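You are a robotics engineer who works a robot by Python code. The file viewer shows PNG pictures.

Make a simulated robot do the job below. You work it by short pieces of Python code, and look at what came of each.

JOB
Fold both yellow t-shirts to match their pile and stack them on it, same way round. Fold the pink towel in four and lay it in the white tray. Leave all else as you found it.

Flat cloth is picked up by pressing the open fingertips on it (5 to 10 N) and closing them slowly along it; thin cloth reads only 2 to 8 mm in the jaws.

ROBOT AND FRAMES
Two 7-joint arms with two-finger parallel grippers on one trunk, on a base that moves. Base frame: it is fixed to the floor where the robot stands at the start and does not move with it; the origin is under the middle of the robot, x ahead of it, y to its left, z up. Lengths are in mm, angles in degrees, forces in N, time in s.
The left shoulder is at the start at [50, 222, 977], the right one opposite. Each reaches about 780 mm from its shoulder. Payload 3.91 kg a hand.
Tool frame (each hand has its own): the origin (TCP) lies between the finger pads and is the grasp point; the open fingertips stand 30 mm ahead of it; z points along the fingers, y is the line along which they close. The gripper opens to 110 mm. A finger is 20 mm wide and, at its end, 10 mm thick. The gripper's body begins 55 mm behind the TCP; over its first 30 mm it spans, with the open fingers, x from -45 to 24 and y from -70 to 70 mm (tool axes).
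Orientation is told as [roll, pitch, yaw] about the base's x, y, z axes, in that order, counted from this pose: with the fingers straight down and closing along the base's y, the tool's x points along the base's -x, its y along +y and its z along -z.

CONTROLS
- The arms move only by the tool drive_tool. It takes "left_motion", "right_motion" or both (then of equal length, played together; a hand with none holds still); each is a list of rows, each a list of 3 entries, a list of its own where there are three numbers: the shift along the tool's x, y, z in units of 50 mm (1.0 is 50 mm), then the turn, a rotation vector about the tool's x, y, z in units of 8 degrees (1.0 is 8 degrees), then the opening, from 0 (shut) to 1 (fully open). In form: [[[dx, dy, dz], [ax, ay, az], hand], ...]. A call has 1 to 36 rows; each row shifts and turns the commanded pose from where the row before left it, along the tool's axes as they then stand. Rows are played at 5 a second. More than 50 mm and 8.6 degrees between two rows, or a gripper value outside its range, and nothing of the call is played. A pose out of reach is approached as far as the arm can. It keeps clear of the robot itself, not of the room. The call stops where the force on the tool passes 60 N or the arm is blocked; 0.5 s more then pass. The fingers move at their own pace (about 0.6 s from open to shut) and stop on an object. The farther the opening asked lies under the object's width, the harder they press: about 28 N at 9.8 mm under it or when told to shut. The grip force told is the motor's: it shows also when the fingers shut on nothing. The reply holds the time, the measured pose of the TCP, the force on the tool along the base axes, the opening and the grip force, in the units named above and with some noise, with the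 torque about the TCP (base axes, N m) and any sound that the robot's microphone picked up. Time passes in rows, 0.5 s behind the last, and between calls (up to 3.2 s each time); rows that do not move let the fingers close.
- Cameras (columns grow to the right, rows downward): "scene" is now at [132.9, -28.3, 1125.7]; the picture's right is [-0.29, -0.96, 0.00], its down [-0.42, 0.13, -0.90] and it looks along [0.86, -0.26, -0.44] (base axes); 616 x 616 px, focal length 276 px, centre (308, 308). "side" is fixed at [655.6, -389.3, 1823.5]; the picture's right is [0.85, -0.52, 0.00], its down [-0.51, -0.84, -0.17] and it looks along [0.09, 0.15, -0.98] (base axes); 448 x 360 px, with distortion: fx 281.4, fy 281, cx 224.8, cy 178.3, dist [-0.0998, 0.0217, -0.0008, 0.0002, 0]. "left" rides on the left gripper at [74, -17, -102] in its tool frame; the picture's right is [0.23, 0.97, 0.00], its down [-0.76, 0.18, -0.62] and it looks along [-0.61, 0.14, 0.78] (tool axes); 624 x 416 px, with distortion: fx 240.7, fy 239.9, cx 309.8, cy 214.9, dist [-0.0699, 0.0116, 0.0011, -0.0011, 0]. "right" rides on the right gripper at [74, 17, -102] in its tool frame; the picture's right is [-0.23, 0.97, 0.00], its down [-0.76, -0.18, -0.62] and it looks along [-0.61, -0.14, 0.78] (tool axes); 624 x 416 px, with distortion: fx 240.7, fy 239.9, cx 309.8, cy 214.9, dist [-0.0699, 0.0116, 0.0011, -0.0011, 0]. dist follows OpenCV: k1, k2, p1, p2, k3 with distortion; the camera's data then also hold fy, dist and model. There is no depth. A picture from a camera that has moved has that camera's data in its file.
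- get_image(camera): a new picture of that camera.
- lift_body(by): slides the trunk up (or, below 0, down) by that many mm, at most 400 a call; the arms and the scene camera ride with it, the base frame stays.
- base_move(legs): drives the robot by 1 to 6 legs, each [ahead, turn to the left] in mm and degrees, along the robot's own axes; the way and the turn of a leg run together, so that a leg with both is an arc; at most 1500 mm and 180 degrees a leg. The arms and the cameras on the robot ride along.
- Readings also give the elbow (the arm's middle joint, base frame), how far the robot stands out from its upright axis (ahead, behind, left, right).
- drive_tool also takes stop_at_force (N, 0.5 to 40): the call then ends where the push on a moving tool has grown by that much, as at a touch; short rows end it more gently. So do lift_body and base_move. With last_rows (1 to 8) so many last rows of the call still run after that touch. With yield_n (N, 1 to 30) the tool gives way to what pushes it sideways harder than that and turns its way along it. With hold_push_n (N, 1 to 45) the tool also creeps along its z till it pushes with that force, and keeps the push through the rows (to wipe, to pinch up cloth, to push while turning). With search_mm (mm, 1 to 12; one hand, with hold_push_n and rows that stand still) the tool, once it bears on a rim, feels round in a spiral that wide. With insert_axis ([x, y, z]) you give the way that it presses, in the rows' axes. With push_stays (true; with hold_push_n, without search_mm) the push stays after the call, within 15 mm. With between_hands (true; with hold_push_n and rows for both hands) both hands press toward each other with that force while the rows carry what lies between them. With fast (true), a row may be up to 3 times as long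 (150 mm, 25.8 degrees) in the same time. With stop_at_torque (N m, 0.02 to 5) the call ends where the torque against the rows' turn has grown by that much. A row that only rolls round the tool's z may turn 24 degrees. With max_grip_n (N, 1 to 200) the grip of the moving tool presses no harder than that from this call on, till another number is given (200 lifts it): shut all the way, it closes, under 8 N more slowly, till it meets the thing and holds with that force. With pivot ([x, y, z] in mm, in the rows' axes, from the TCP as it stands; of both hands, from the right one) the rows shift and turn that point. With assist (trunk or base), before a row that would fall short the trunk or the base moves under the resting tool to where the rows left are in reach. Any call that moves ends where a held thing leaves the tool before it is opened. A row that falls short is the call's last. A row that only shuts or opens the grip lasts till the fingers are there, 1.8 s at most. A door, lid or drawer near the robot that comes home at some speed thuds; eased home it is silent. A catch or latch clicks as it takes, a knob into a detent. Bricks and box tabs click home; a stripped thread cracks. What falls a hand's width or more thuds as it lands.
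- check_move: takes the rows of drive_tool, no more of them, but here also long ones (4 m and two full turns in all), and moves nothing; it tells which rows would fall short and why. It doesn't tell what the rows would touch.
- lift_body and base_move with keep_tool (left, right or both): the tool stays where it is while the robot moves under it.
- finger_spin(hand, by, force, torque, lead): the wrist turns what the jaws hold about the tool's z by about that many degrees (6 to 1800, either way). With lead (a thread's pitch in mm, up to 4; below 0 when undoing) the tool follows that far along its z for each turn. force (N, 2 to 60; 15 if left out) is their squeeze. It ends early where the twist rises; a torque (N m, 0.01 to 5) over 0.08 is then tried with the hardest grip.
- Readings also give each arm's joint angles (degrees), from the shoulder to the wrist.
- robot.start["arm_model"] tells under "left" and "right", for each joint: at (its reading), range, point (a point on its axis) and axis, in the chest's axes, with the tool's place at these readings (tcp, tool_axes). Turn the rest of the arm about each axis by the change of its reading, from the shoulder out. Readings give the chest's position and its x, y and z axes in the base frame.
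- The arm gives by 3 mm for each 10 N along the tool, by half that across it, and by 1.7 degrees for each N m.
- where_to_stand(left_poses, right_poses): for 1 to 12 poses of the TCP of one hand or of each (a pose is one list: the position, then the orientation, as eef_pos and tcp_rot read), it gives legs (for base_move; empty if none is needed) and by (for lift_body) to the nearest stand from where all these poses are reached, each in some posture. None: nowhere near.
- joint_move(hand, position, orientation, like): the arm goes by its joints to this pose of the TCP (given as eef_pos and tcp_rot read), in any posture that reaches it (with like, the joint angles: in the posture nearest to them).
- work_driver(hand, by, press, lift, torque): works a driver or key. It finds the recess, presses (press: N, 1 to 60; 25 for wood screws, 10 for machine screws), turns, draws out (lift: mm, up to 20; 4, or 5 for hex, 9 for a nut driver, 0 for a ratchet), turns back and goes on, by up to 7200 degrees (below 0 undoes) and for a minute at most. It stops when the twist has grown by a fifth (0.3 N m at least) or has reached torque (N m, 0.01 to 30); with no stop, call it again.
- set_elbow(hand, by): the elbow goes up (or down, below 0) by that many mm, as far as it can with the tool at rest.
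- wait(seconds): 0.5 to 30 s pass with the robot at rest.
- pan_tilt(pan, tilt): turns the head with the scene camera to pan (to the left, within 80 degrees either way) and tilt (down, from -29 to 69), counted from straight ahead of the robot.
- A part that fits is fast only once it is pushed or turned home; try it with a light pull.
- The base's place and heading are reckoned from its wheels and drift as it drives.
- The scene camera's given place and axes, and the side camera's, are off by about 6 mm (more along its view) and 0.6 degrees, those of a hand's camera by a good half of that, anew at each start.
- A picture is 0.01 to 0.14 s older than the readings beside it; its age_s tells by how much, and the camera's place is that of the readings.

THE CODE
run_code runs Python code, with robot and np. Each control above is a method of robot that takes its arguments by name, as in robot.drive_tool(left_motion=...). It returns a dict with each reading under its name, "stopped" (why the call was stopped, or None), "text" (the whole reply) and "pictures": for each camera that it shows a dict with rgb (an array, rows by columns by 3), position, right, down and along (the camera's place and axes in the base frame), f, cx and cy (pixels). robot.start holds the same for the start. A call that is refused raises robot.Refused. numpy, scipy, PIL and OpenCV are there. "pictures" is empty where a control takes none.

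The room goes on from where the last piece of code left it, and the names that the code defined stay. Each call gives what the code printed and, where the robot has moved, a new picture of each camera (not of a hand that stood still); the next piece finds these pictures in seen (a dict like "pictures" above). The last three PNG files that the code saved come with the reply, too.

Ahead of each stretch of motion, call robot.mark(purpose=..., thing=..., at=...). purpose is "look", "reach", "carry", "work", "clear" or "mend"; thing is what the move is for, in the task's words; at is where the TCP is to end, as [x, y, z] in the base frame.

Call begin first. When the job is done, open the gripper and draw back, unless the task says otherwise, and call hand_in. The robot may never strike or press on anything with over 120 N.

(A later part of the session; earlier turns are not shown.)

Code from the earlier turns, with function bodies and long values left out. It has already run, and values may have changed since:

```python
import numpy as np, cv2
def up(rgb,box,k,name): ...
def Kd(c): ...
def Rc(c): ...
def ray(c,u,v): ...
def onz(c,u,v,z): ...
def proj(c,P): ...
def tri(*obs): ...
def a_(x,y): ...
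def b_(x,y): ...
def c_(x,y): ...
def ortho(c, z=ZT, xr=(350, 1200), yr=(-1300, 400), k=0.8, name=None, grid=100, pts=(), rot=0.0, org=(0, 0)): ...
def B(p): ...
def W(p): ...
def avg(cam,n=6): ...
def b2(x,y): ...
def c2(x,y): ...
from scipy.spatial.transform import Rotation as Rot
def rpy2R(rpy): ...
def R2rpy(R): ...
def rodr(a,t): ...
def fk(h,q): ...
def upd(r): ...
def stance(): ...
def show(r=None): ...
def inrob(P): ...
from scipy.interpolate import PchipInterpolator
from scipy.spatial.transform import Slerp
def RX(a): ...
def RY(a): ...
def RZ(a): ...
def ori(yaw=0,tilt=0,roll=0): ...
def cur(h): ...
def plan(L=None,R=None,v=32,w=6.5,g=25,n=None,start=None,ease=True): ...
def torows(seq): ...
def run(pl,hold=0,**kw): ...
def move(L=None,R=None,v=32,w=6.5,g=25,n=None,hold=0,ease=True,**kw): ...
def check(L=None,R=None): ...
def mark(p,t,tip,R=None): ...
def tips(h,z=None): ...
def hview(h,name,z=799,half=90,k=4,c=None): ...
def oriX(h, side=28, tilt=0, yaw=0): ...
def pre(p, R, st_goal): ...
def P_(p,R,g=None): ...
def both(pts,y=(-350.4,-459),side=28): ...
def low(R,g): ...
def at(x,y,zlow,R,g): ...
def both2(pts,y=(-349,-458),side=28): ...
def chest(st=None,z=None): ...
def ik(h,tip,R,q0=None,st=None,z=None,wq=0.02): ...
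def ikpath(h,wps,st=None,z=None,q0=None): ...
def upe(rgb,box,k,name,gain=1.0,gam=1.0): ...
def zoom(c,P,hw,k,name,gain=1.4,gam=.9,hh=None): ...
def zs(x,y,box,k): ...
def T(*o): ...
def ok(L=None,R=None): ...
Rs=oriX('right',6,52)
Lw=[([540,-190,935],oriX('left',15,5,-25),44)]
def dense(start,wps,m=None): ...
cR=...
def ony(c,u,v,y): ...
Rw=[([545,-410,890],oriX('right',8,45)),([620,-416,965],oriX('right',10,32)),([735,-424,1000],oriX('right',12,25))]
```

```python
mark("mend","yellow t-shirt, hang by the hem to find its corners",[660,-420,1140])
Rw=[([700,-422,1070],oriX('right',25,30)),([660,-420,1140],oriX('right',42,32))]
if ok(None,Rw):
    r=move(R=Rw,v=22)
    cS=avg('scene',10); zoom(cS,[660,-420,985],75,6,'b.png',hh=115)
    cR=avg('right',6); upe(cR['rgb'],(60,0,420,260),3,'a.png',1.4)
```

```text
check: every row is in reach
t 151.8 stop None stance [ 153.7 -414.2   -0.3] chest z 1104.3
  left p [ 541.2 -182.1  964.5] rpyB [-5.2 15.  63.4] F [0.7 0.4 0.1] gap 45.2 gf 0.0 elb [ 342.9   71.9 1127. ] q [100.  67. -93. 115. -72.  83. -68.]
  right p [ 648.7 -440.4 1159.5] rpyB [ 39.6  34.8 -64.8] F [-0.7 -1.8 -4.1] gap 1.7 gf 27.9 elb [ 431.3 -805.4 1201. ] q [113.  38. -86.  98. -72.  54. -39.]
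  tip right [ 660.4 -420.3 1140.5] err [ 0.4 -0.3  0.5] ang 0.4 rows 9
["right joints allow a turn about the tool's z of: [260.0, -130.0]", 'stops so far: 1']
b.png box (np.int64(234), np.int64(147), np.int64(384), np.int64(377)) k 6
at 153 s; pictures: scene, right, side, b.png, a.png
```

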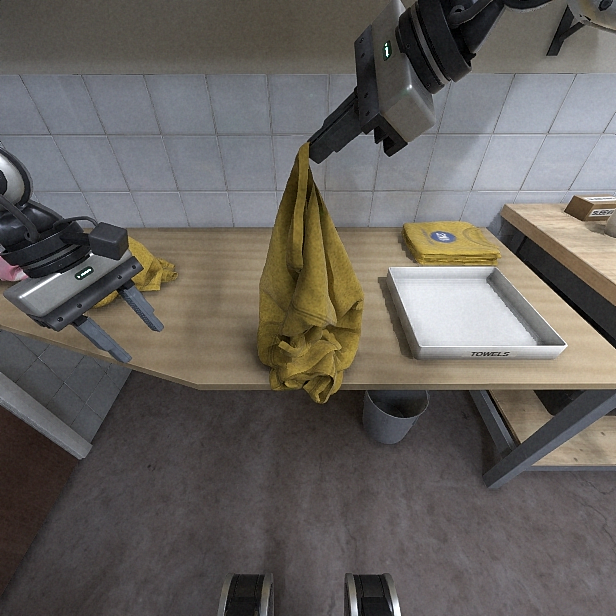

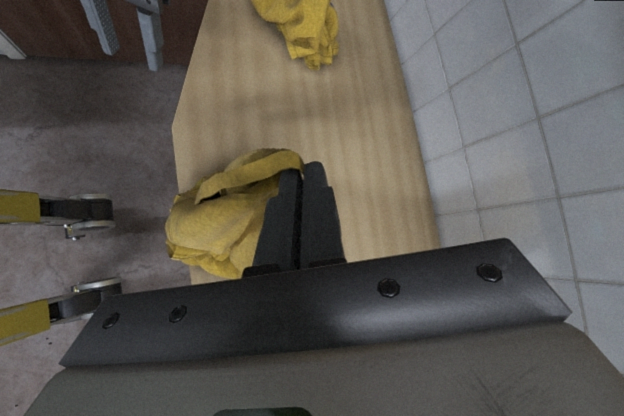

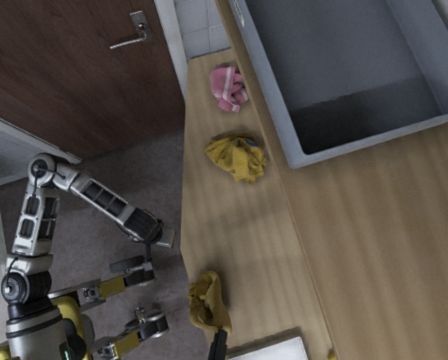

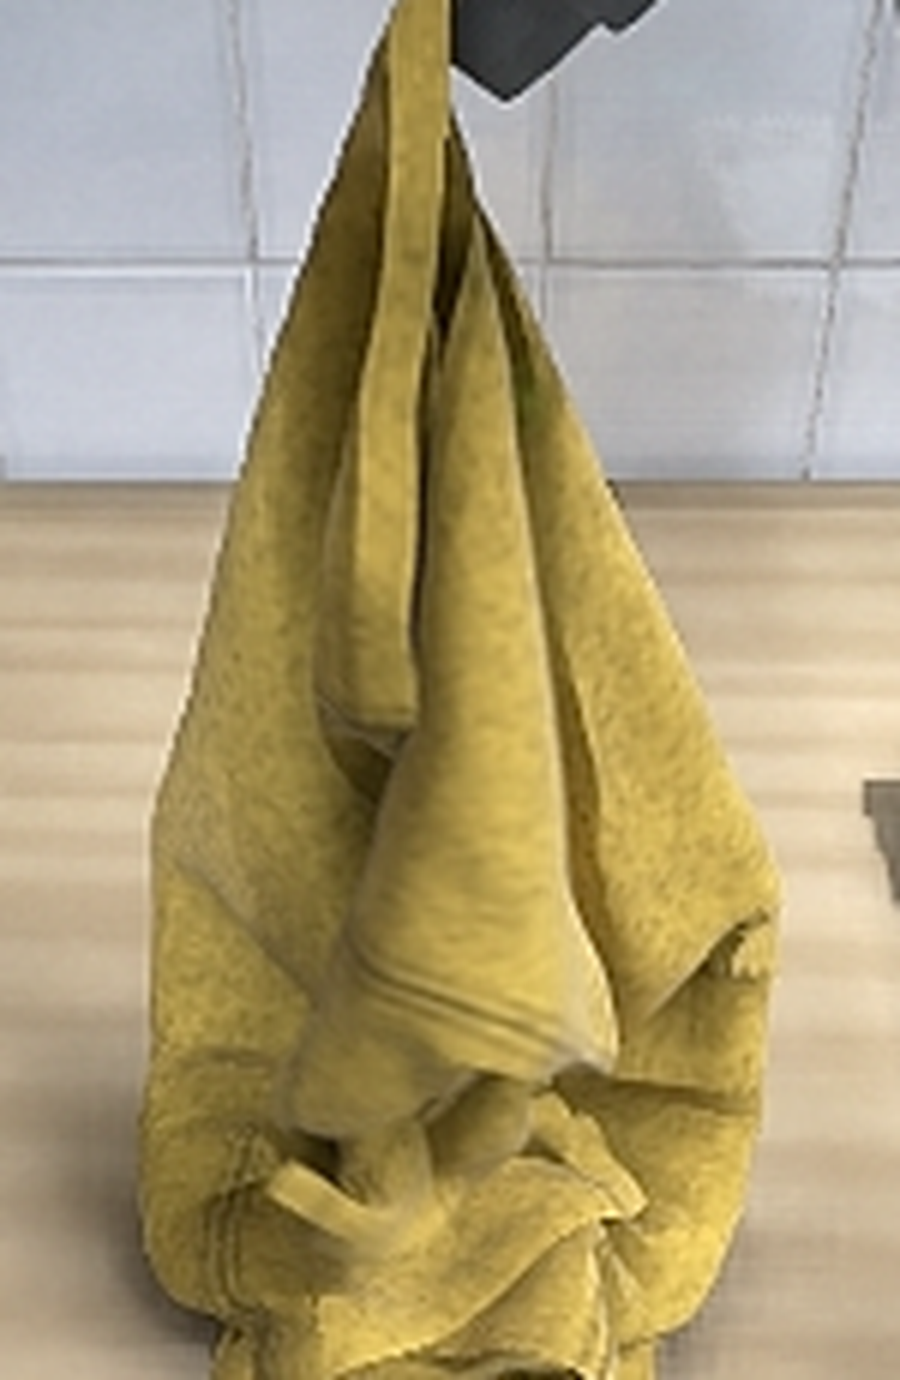

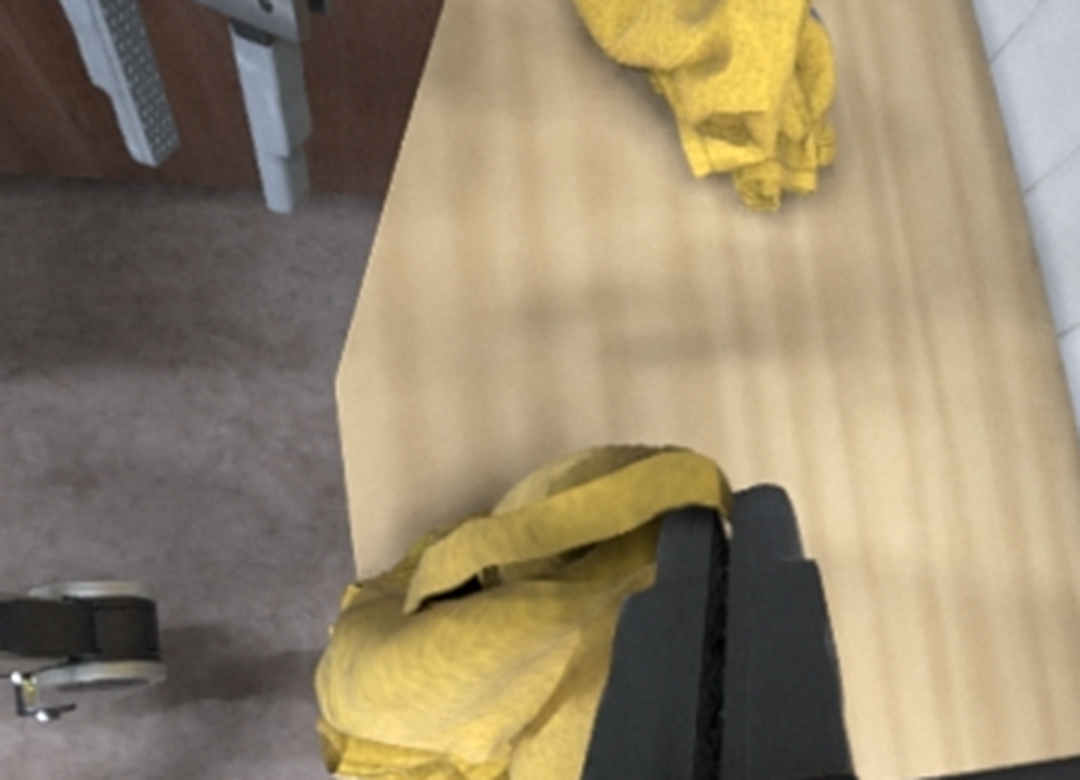

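```python
cS=avg('scene',10); cR=avg('right',8); cD=avg('side',8)
zoom(cS,[660,-420,1000],50,9,'b.png',hh=75,gain=1.6)
upe(cR['rgb'],(150,130,320,290),7,'a.png',1.5)
zoom(cD,[640,-420,950],35,12,'c.png')
bs=(234,147);br=(60,0)
T((cS,*zs(415,728,bs,6)),(cR,*zs(408,610,br,3)))
T((cS,*zs(285,1100,bs,6)),(cR,*zs(318,685,br,3)))
```

```text
b.png box (np.int64(259), np.int64(179), np.int64(359), np.int64(329)) k 9
c.png box (np.int64(180), np.int64(267), np.int64(250), np.int64(337)) k 12
[ 589.2 -409.2 1023.3] [array([-1. , -0.2]), array([0.1, 1.4])]
[ 548.7 -400.   946. ] [array([14.5,  0.8]), array([ -2.6, -16.3])]
at 153 s; pictures: b.png, a.png, c.png
```

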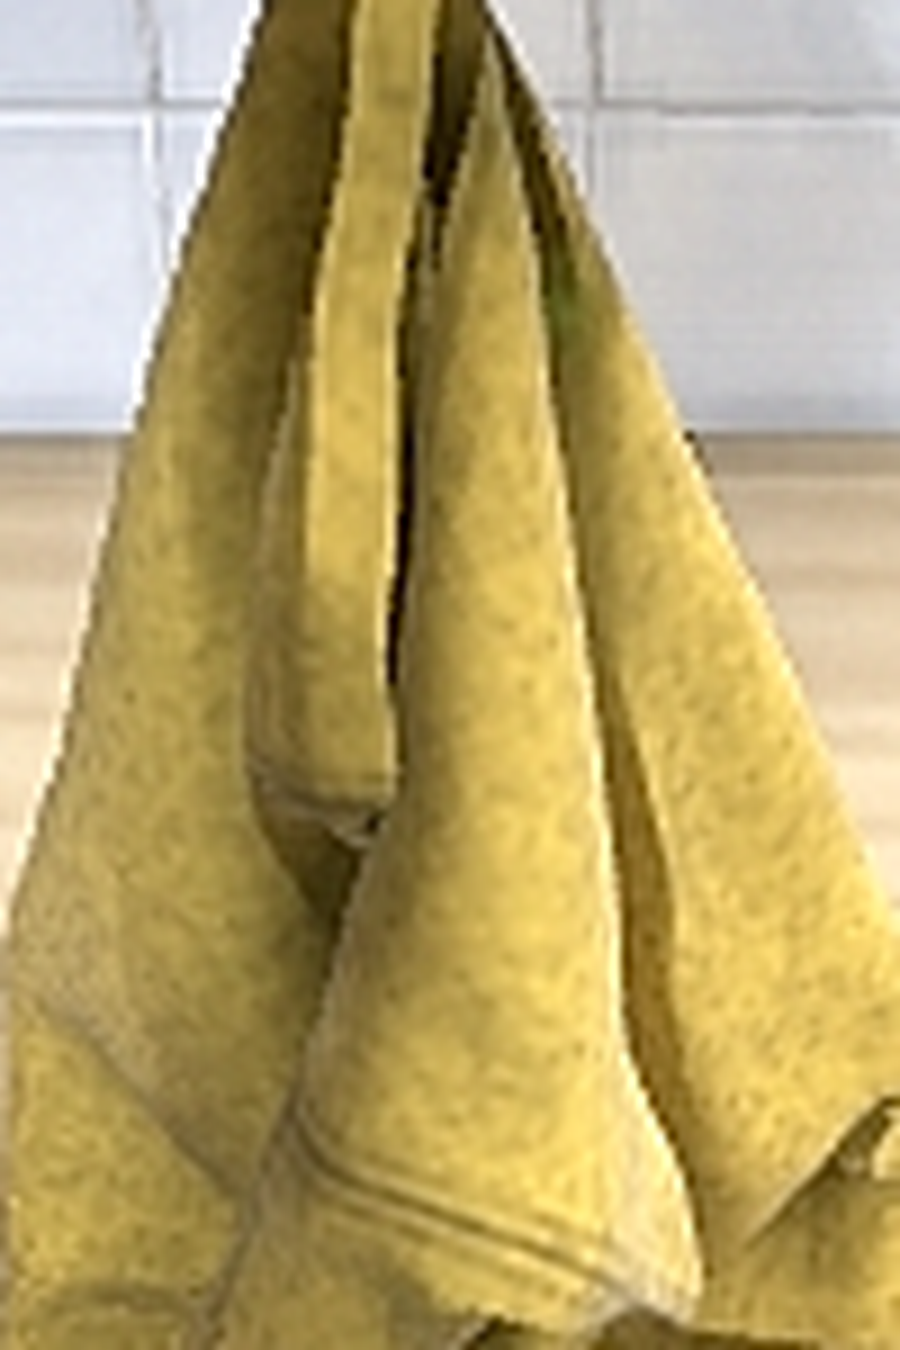

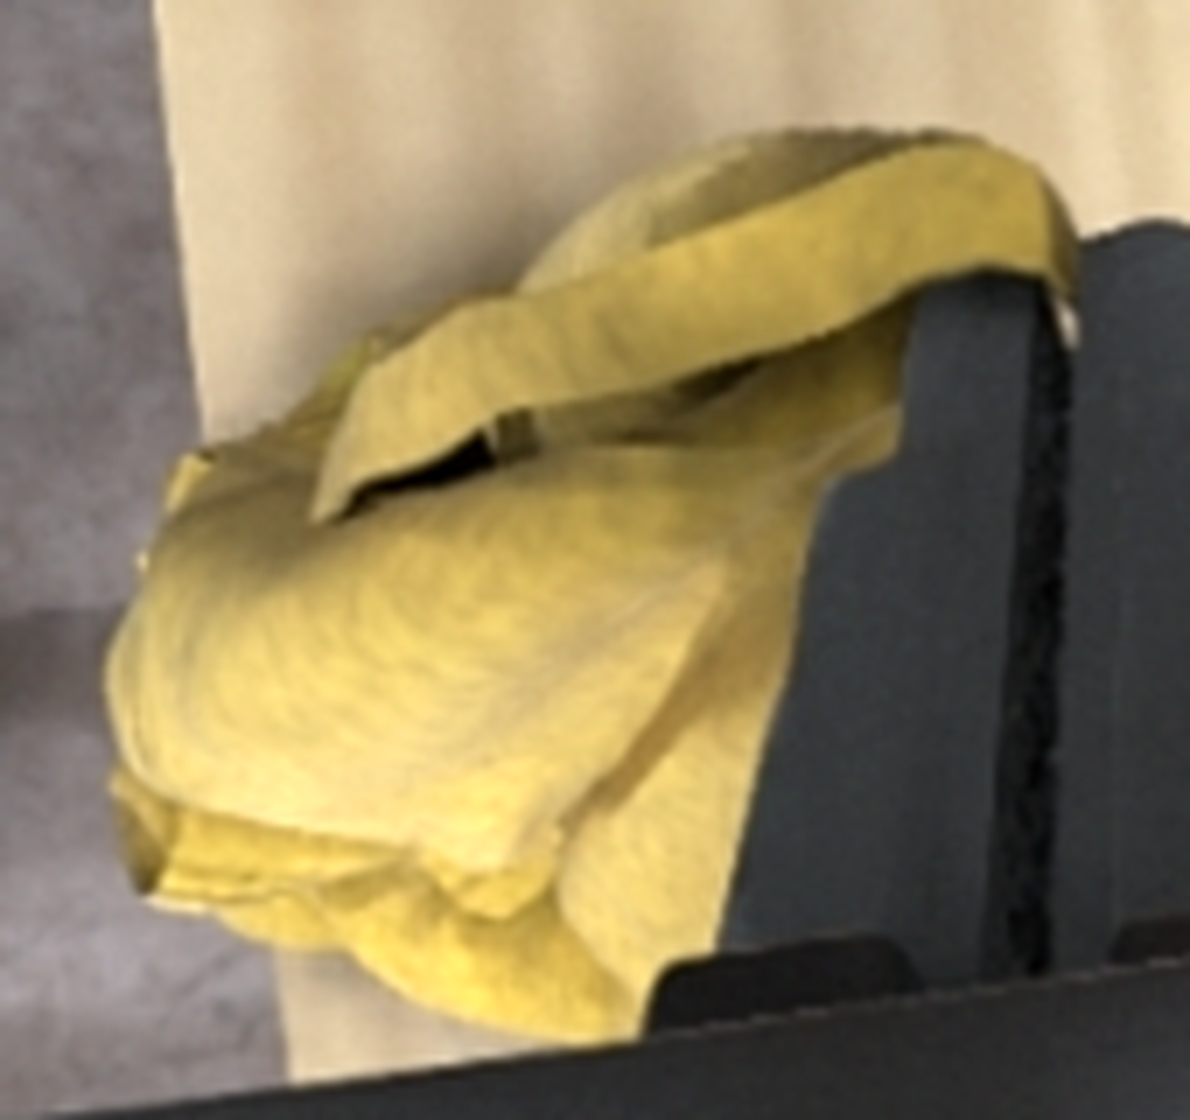

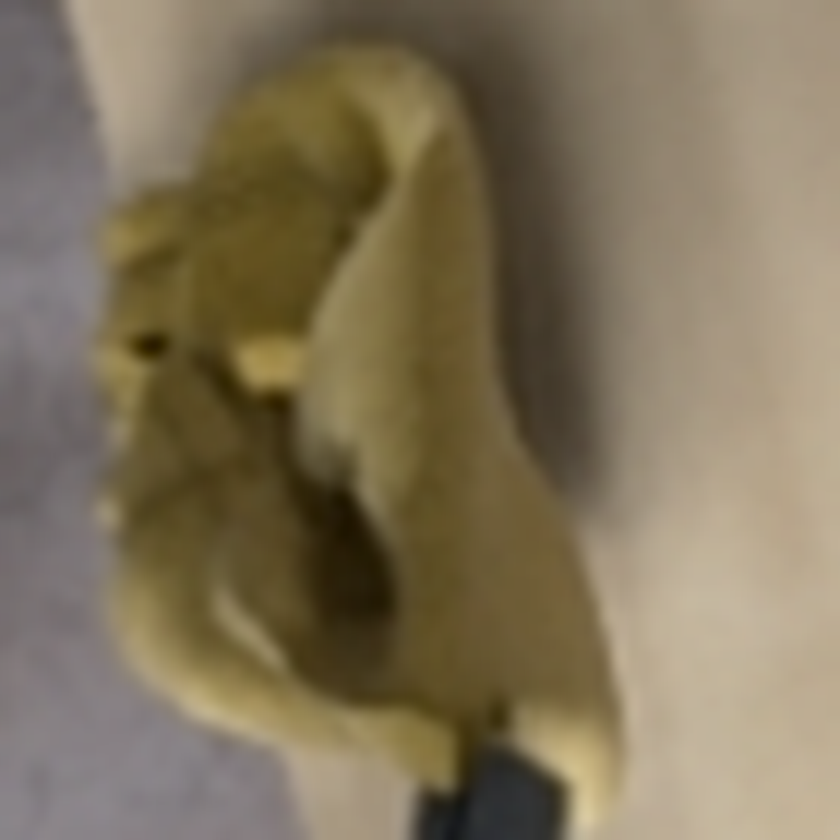

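```python
Ls=oriX('left',72,0,15)
Lw=[([560,-230,975],oriX('left',45,5,-5),45),([595,-300,1005],Ls,45)]
mark("mend","yellow t-shirt, left hem corner",[595,-300,1005],Ls)
if ok(Lw+[([610,-415,1010],Ls)]):
    r=move(Lw,w=7)
    r=robot.wait(seconds=0.5); upd(r)
    cL=avg('left',6); upe(cL['rgb'],(120,0,520,280),3,'a.png',1.4)
    cS=avg('scene',6); zoom(cS,[660,-420,1000],50,9,'b.png',hh=75,gain=1.6)
    cD=avg('side',6); zoom(cD,[640,-420,950],35,12,'c.png')
```

```text
check: every row is in reach
t 155.1 stop None stance [ 153.7 -414.2   -0.3] chest z 1104.3
  left p [ 588.5 -272.7 1013.9] rpyB [ -0.7  71.9 104.5] F [ 1.1  0.2 -1.9] gap 45.2 gf 0.0 elb [ 317.1   83.9 1087. ] q [ 80.  72. -84. 115. -34.  35. -67.]
  right p [ 648.9 -440.5 1159.3] rpyB [ 39.6  34.7 -64.8] F [-0.6 -2.  -4.2] gap 1.7 gf 28.1 elb [ 431.3 -805.4 1201. ] q [113.  38. -86.  98. -72.  54. -39.]
  tip left [ 596.  -300.2 1004.6] err [ 1.  -0.2 -0.4] ang 0.3 rows 11
["left joints allow a turn about the tool's z of: [120.0, -280.0]", 'stops so far: 1']
b.png box (np.int64(259), np.int64(179), np.int64(359), np.int64(329)) k 9
c.png box (np.int64(180), np.int64(267), np.int64(250), np.int64(337)) k 12
at 156 s; pictures: scene, left, side, a.png, b.png, c.png
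```

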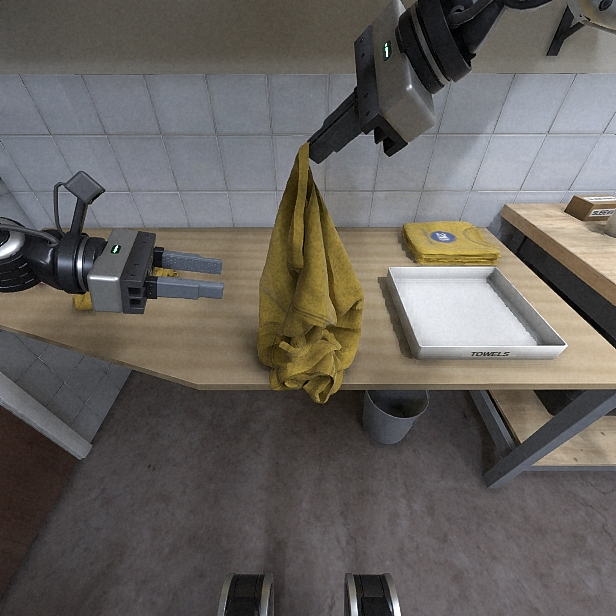

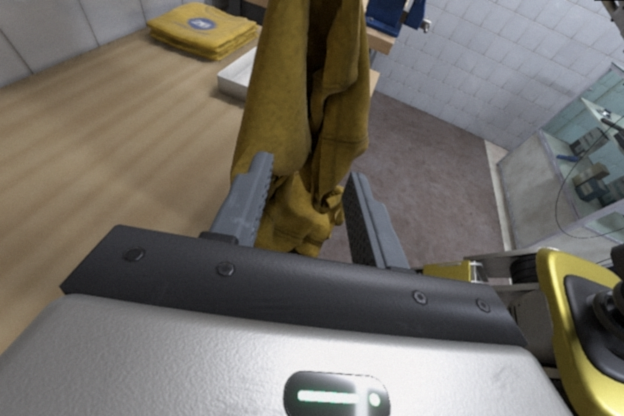

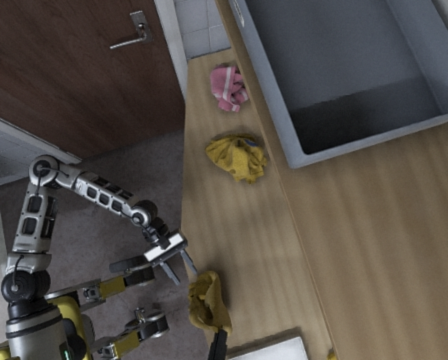

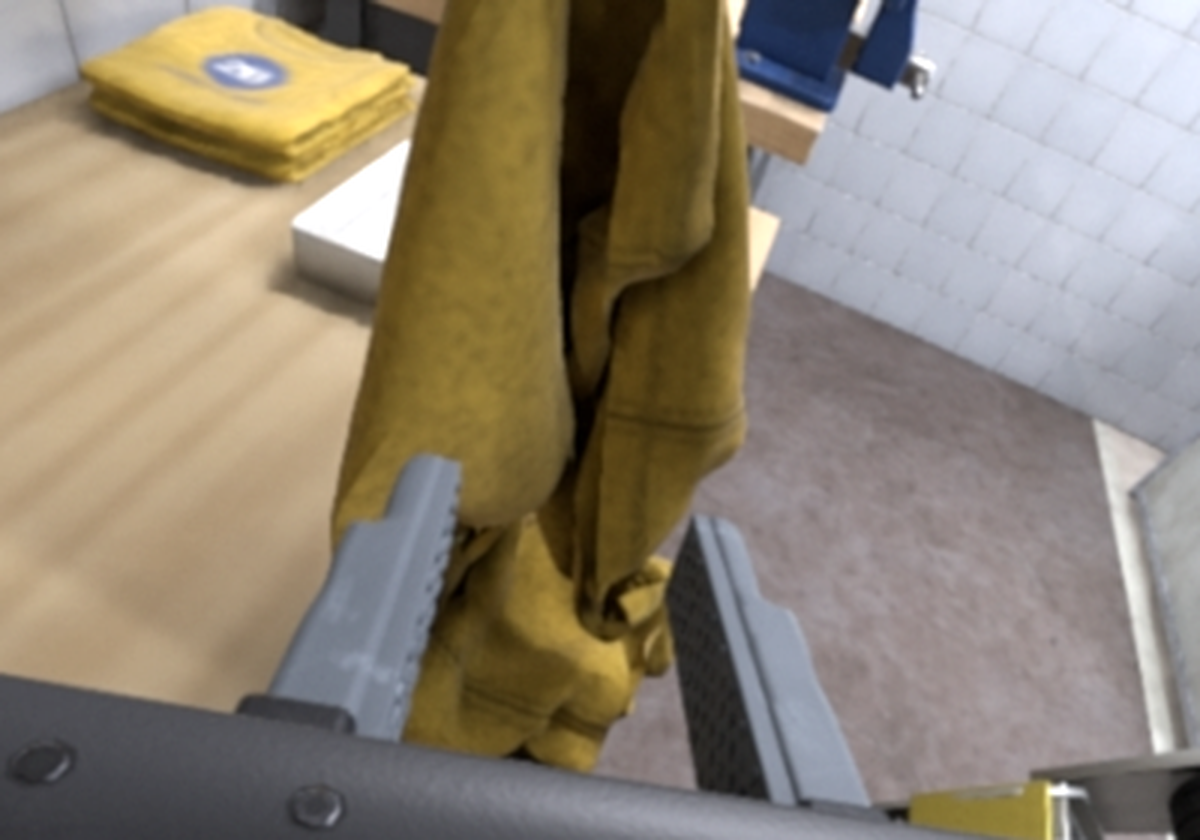

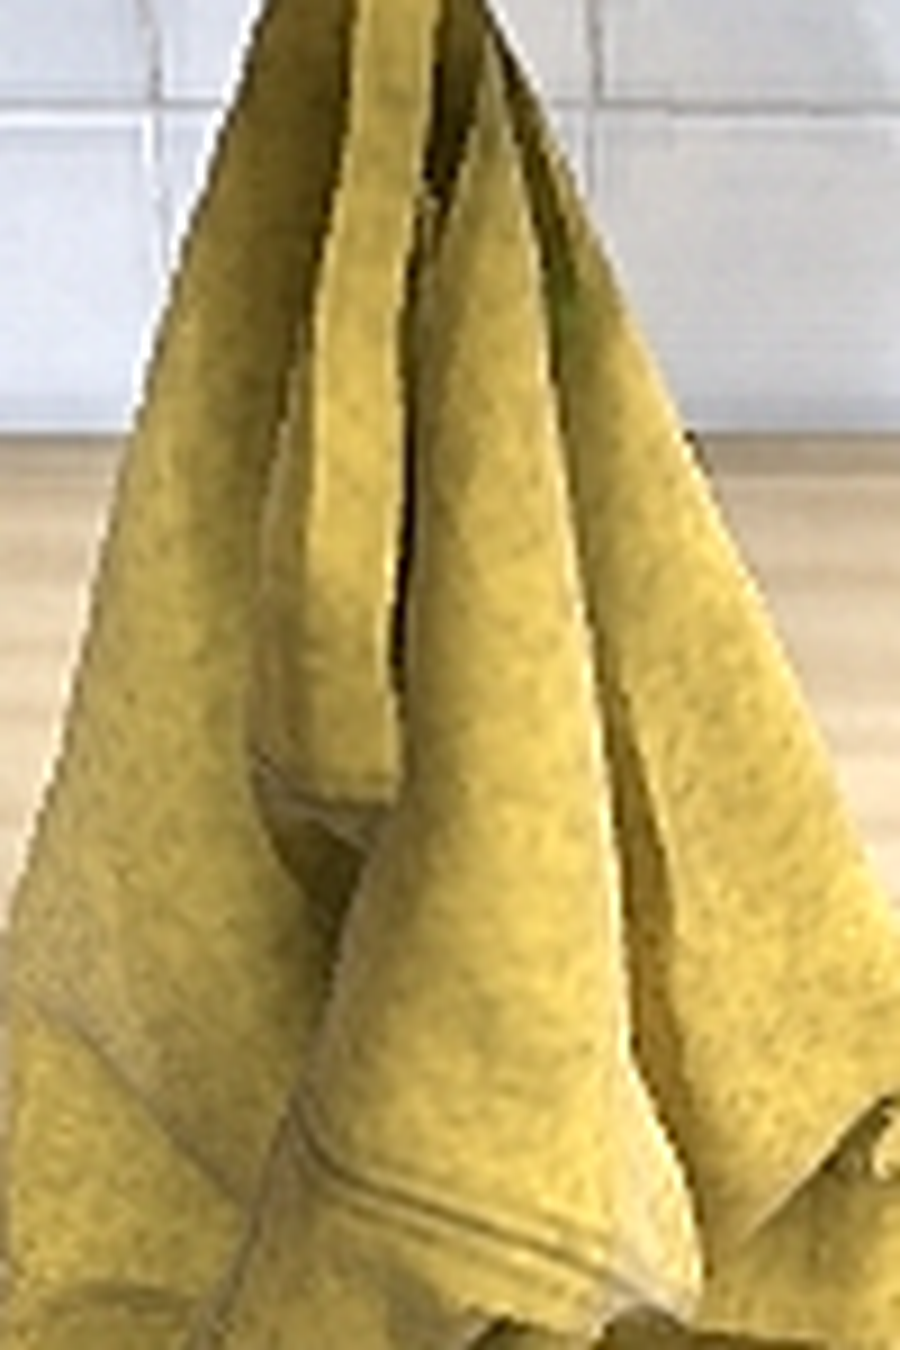

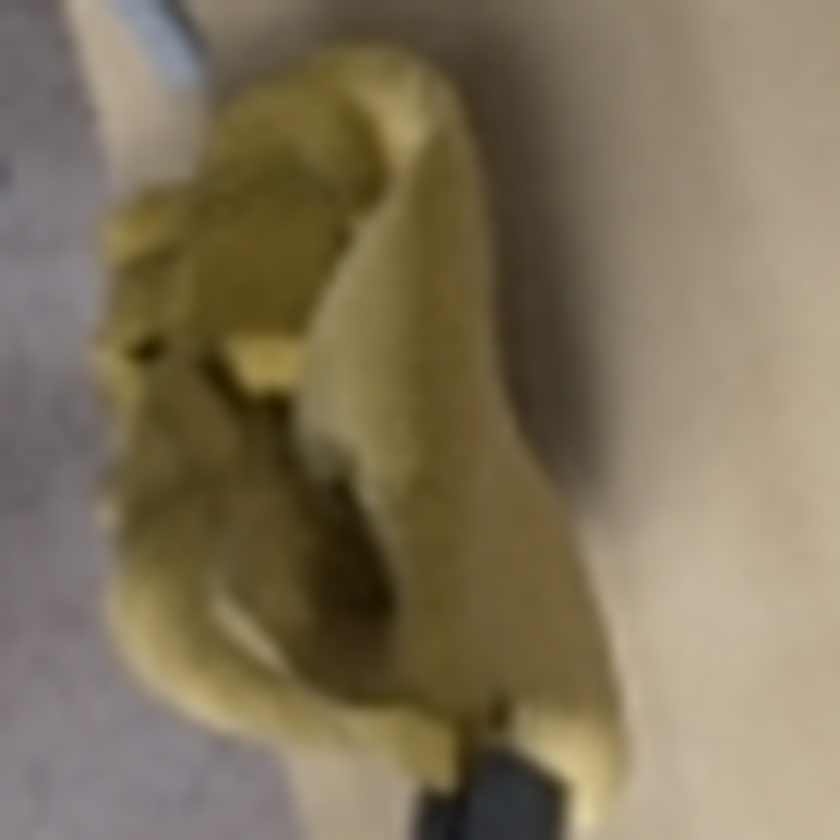

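```python
bs=(259,179);bl=(120,0)
print('left corner');T((cS,*zs(397,790,bs,9)),(cL,*zs(712,240,bl,3)))
print('left seam 20mm');T((cS,*zs(305,800,bs,9)),(cL,*zs(675,262,bl,3)))
print('left seam far');T((cS,*zs(252,755,bs,9)),(cL,*zs(612,265,bl,3)))
print('right corner');T((cS,*zs(292,1105,bs,9)),(cL,*zs(606,415,bl,3)))
print('right seam');T((cS,*zs(400,1195,bs,9)),(cL,*zs(712,428,bl,3)))
upe(cL['rgb'],(290,0,390,220),6,'a.png',2.0,.85)
```

```text
left corner
[ 595.1 -410.6 1022.1] [array([ 0.1, -0.4]), array([0.1, 0.6])]
left seam 20mm
[ 601.2 -397.  1017.6] [array([ 0.4, -1.2]), array([0.4, 2.2])]
left seam far
[ 616.6 -387.9 1015.2] [array([ 0.3, -0.8]), array([0.3, 1.6])]
right corner
[ 603.9 -394.4  958.8] [array([ 1.6, -3.2]), array([1.4, 5.3])]
right seam
[ 571.6 -410.8  962.7] [array([ 0.4, -0.6]), array([0.2, 1. ])]
at 156 s; pictures: a.png
```

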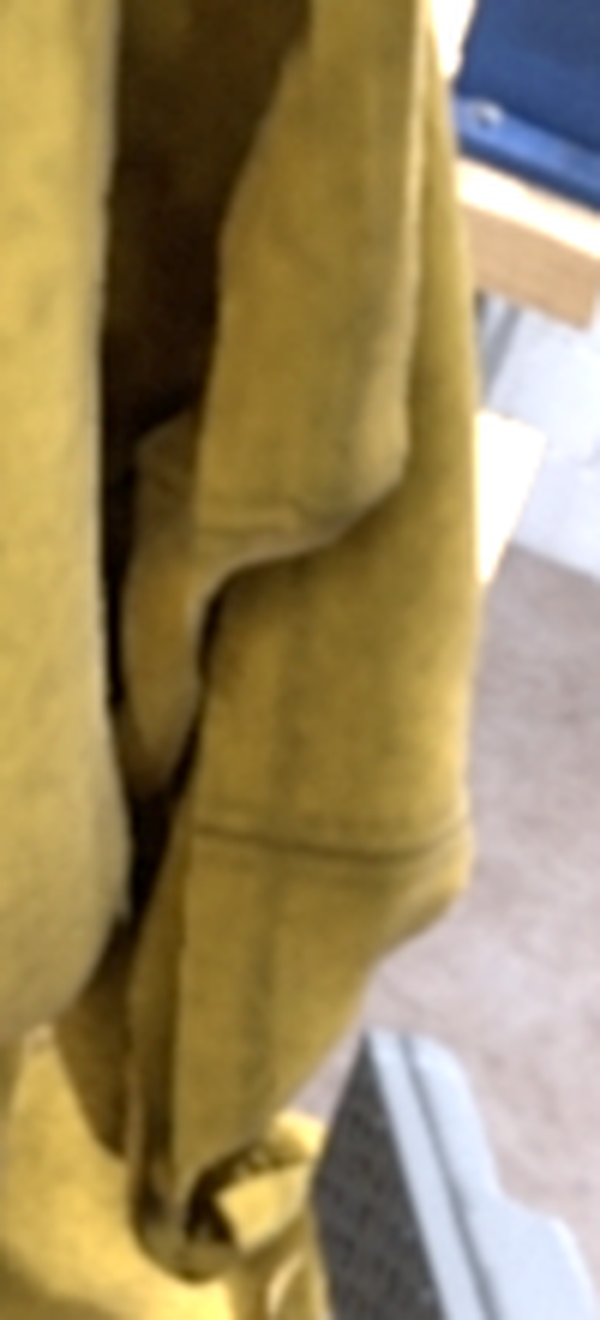

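```python
Ls=oriX('left',76,0,10)
r=move(L=[([603,-365,1024],Ls,48),([610,-408,1020],Ls,48)],v=18)
cL=avg('left',4); upe(cL['rgb'],(200,40,440,260),5,'a.png',1.8,.85)
cS=avg('scene',4); zoom(cS,[610,-400,1020],45,10,'b.png',gain=1.6)
```

```text
t 157.7 stop None stance [ 153.7 -414.2   -0.3] chest z 1103.7
  left p [ 605.3 -379.8 1027.5] rpyB [  1.6  76.  101.9] F [-0.7  1.8 -1.9] gap 48.3 gf 0.0 elb [ 400.3   32.9 1083. ] q [ 84.  53. -88. 110. -35.  25. -63.]
  right p [ 649.  -440.7 1159.6] rpyB [ 39.6  34.7 -64.8] F [-2.3 -1.5 -2.7] gap 1.7 gf 27.9 elb [ 431.3 -805.4 1201. ] q [113.  38. -86.  98. -72.  54. -39.]
  tip left [ 610.4 -408.4 1020.2] err [ 0.4 -0.4  0.2] ang 0.5 rows 8
["left joints allow a turn about the tool's z of: [130.0, -310.0]", 'stops so far: 1']
b.png box (np.int64(250), np.int64(215), np.int64(340), np.int64(305)) k 10
at 158 s; pictures: scene, left, side, a.png, b.png
```

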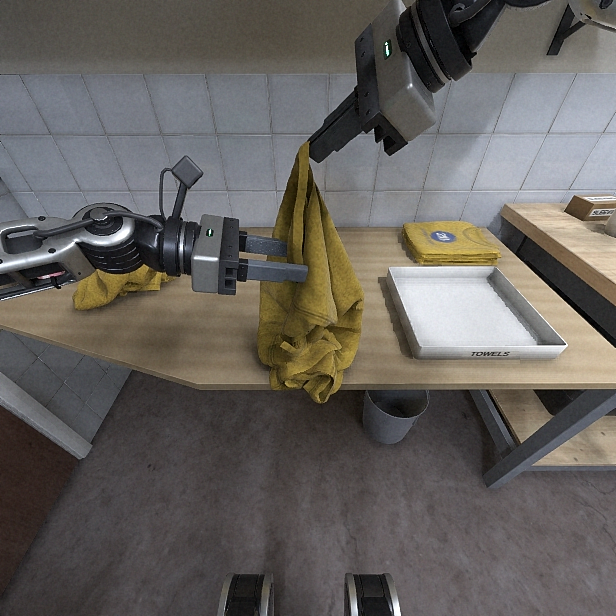

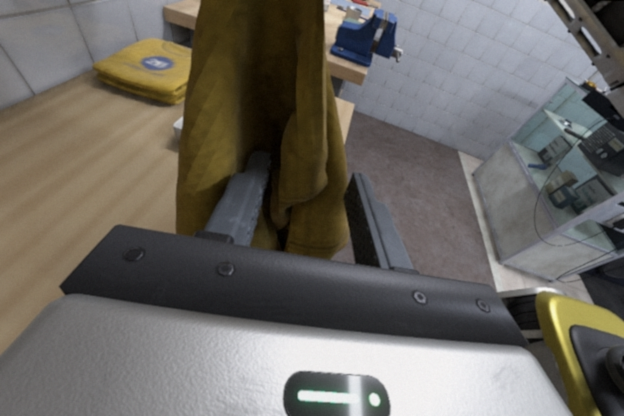

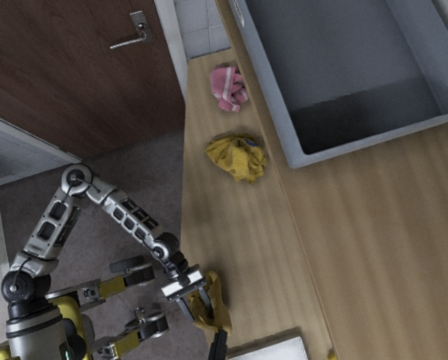

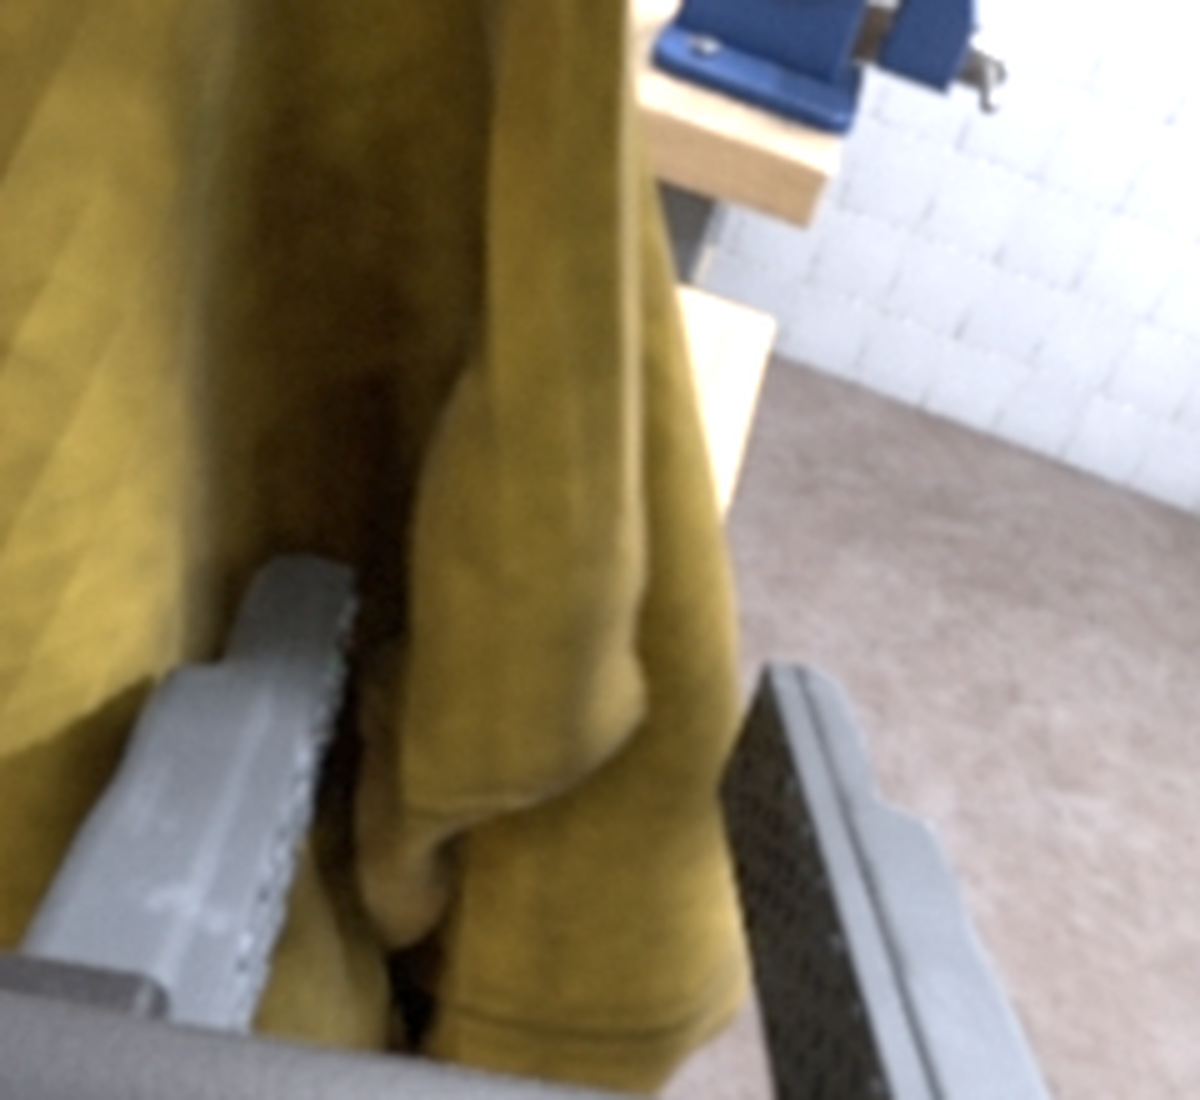

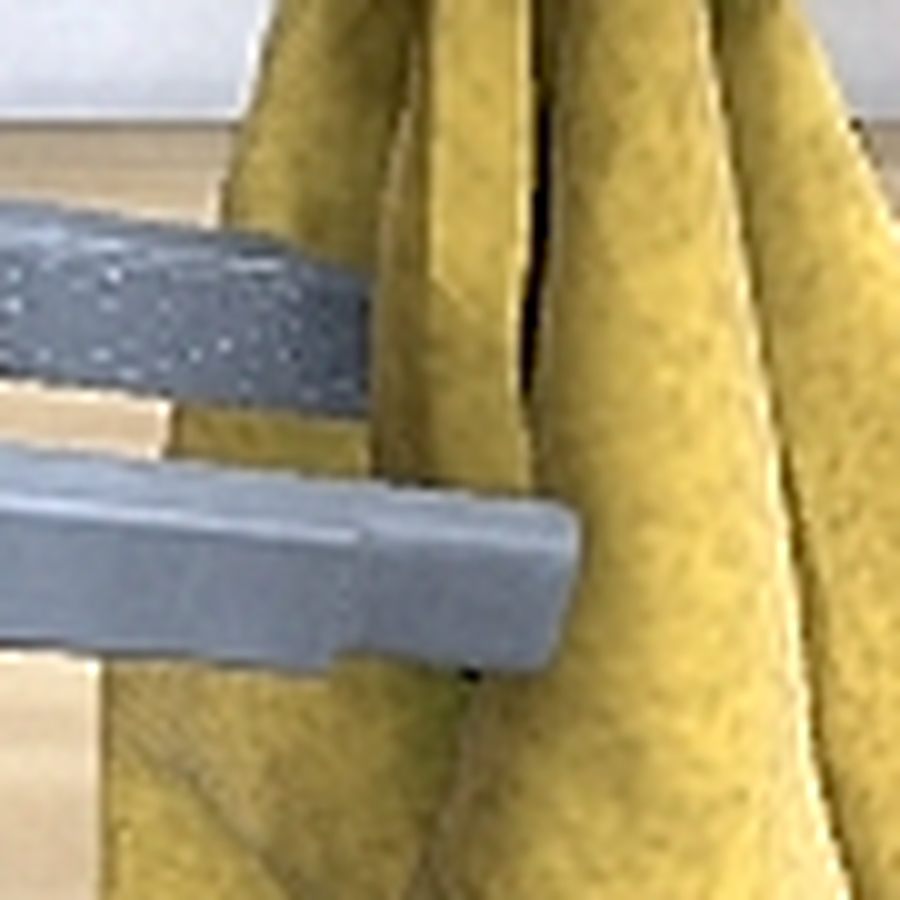

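```python
r=move(L=[([609,-404,1017],Ls,0)],n=5,hold=3,ease=False)
r=move(L=[([602,-330,1040],Ls,0)],v=22)
cL=avg('left',4); upe(cL['rgb'],(160,0,480,260),4,'a.png',1.8,.85)
cS=avg('scene',6); zoom(cS,[610,-400,1000],85,6,'b.png',gain=1.6,hh=100)
```

```text
t 159.9 stop None stance [ 153.7 -414.2   -0.3] chest z 1103.7
  left p [ 604.3 -374.7 1023.5] rpyB [  0.1  76.  100. ] F [ 0.8  1.  -0.9] gap 3.6 gf 16.9 elb [ 396.4   36.  1080. ] q [ 82.  54. -87. 110. -34.  26. -64.]
  right p [ 649.1 -440.7 1159.5] rpyB [ 39.5  34.7 -64.8] F [-2.4 -1.5 -3. ] gap 1.7 gf 28.1 elb [ 431.3 -805.4 1201. ] q [113.  38. -86.  98. -72.  54. -39.]
  tip left [ 609.3 -403.3 1016.2] err [ 0.3  0.7 -0.8] ang 0.1 rows 8
['left_mean force: [0.87, 0.67, -0.91]', 'right_mean force: [-2.7, -0.82, -2.95]', "left joints allow a turn about the tool's z of: [130.0, -310.0]", 'stops so far: 1']
t 161.2 stop None stance [ 153.7 -414.2   -0.4] chest z 1103.7
  left p [ 597.1 -301.8 1047.6] rpyB [  0.2  76.1 100.1] F [ 2.2 -0.6  0. ] gap 3.6 gf 16.7 elb [ 347.7   69.  1084. ] q [ 81.  66. -81. 111. -29.  38. -68.]
  right p [ 648.8 -440.3 1159.1] rpyB [ 39.5  34.7 -64.8] F [-3.2 -0.5 -3.4] gap 1.7 gf 28.1 elb [ 432.3 -805.2 1201. ] q [113.  38. -86.  98. -72.  54. -39.]
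  tip left [ 602.1 -330.4 1040.4] err [ 0.1 -0.4  0.4] ang 0.1 rows 5
["left joints allow a turn about the tool's z of: [130.0, -280.0]", 'stops so far: 1']
b.png box (np.int64(210), np.int64(172), np.int64(380), np.int64(372)) k 6
at 162 s; pictures: scene, left, side, a.png, b.png
```

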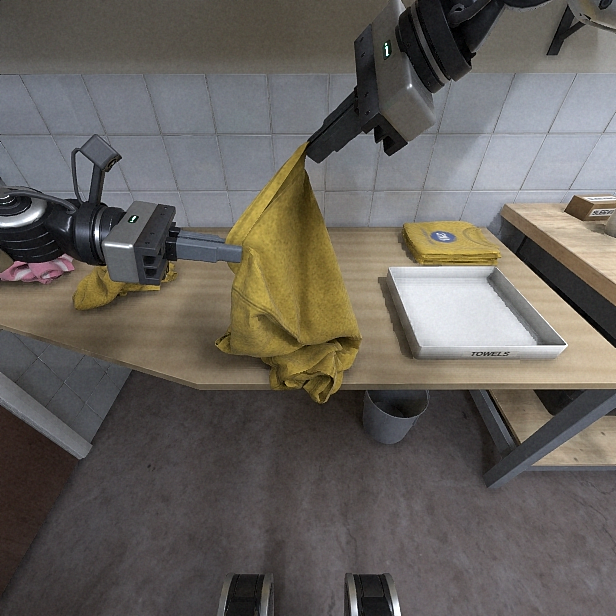

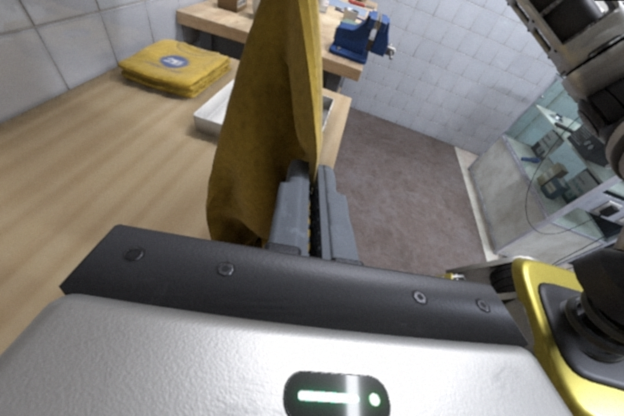

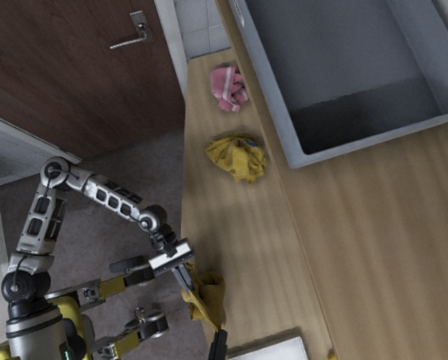

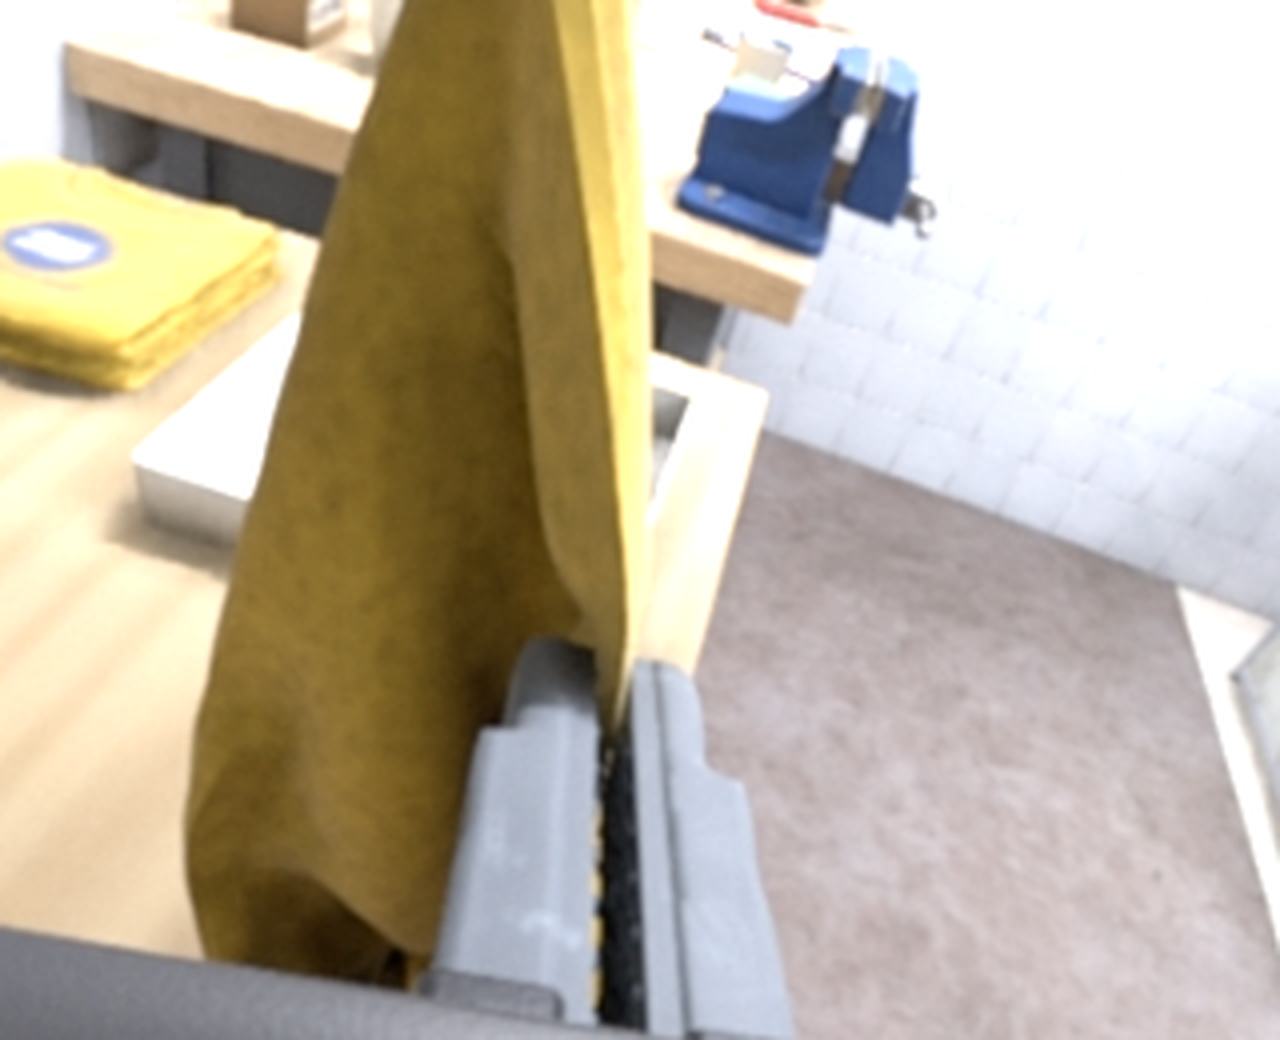

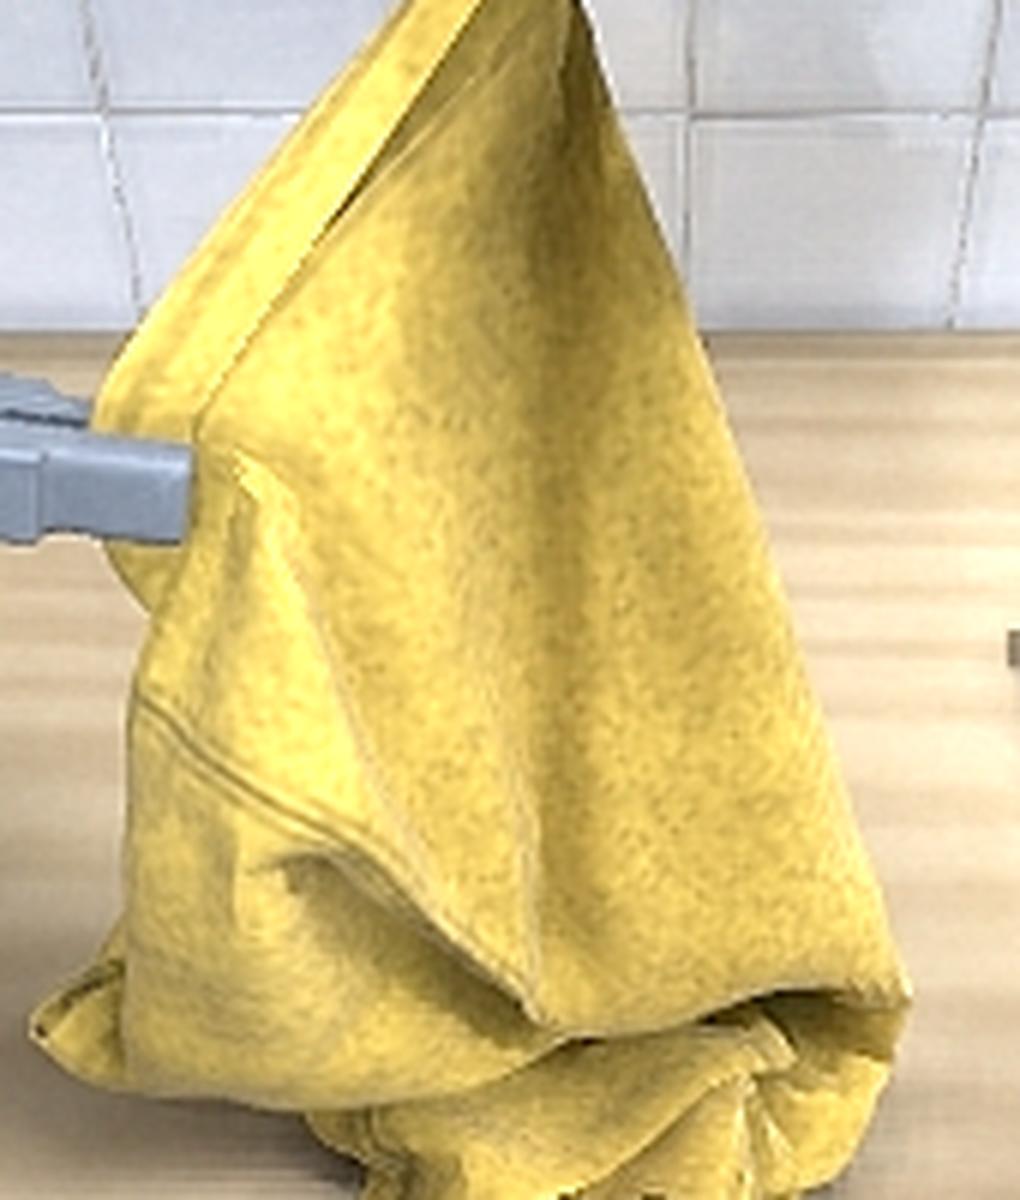

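```python
show()
cS=avg('scene',8); cL=avg('left',6); cR=avg('right',6); cD=avg('side',6)
zoom(cS,[600,-350,980],70,8,'a.png',gain=1.4)
upe(cR['rgb'],(120,0,400,290),4,'b.png',1.3)
zoom(cD,[620,-380,950],40,11,'c.png')
```

```text
t 161.2 stop None stance [ 153.7 -414.2   -0.4] chest z 1103.7
  left p [ 597.1 -301.8 1047.6] rpyB [  0.2  76.1 100.1] F [ 2.2 -0.6  0. ] gap 3.6 gf 16.7 elb [ 347.7   69.  1084. ] q [ 81.  66. -81. 111. -29.  38. -68.]
  right p [ 648.8 -440.3 1159.1] rpyB [ 39.5  34.7 -64.8] F [-3.2 -0.5 -3.4] gap 1.7 gf 28.1 elb [ 432.3 -805.2 1201. ] q [113.  38. -86.  98. -72.  54. -39.]
a.png box (np.int64(191), np.int64(218), np.int64(331), np.int64(358)) k 8
c.png box (np.int64(165), np.int64(251), np.int64(245), np.int64(331)) k 11
at 162 s; pictures: a.png, b.png, c.png
```

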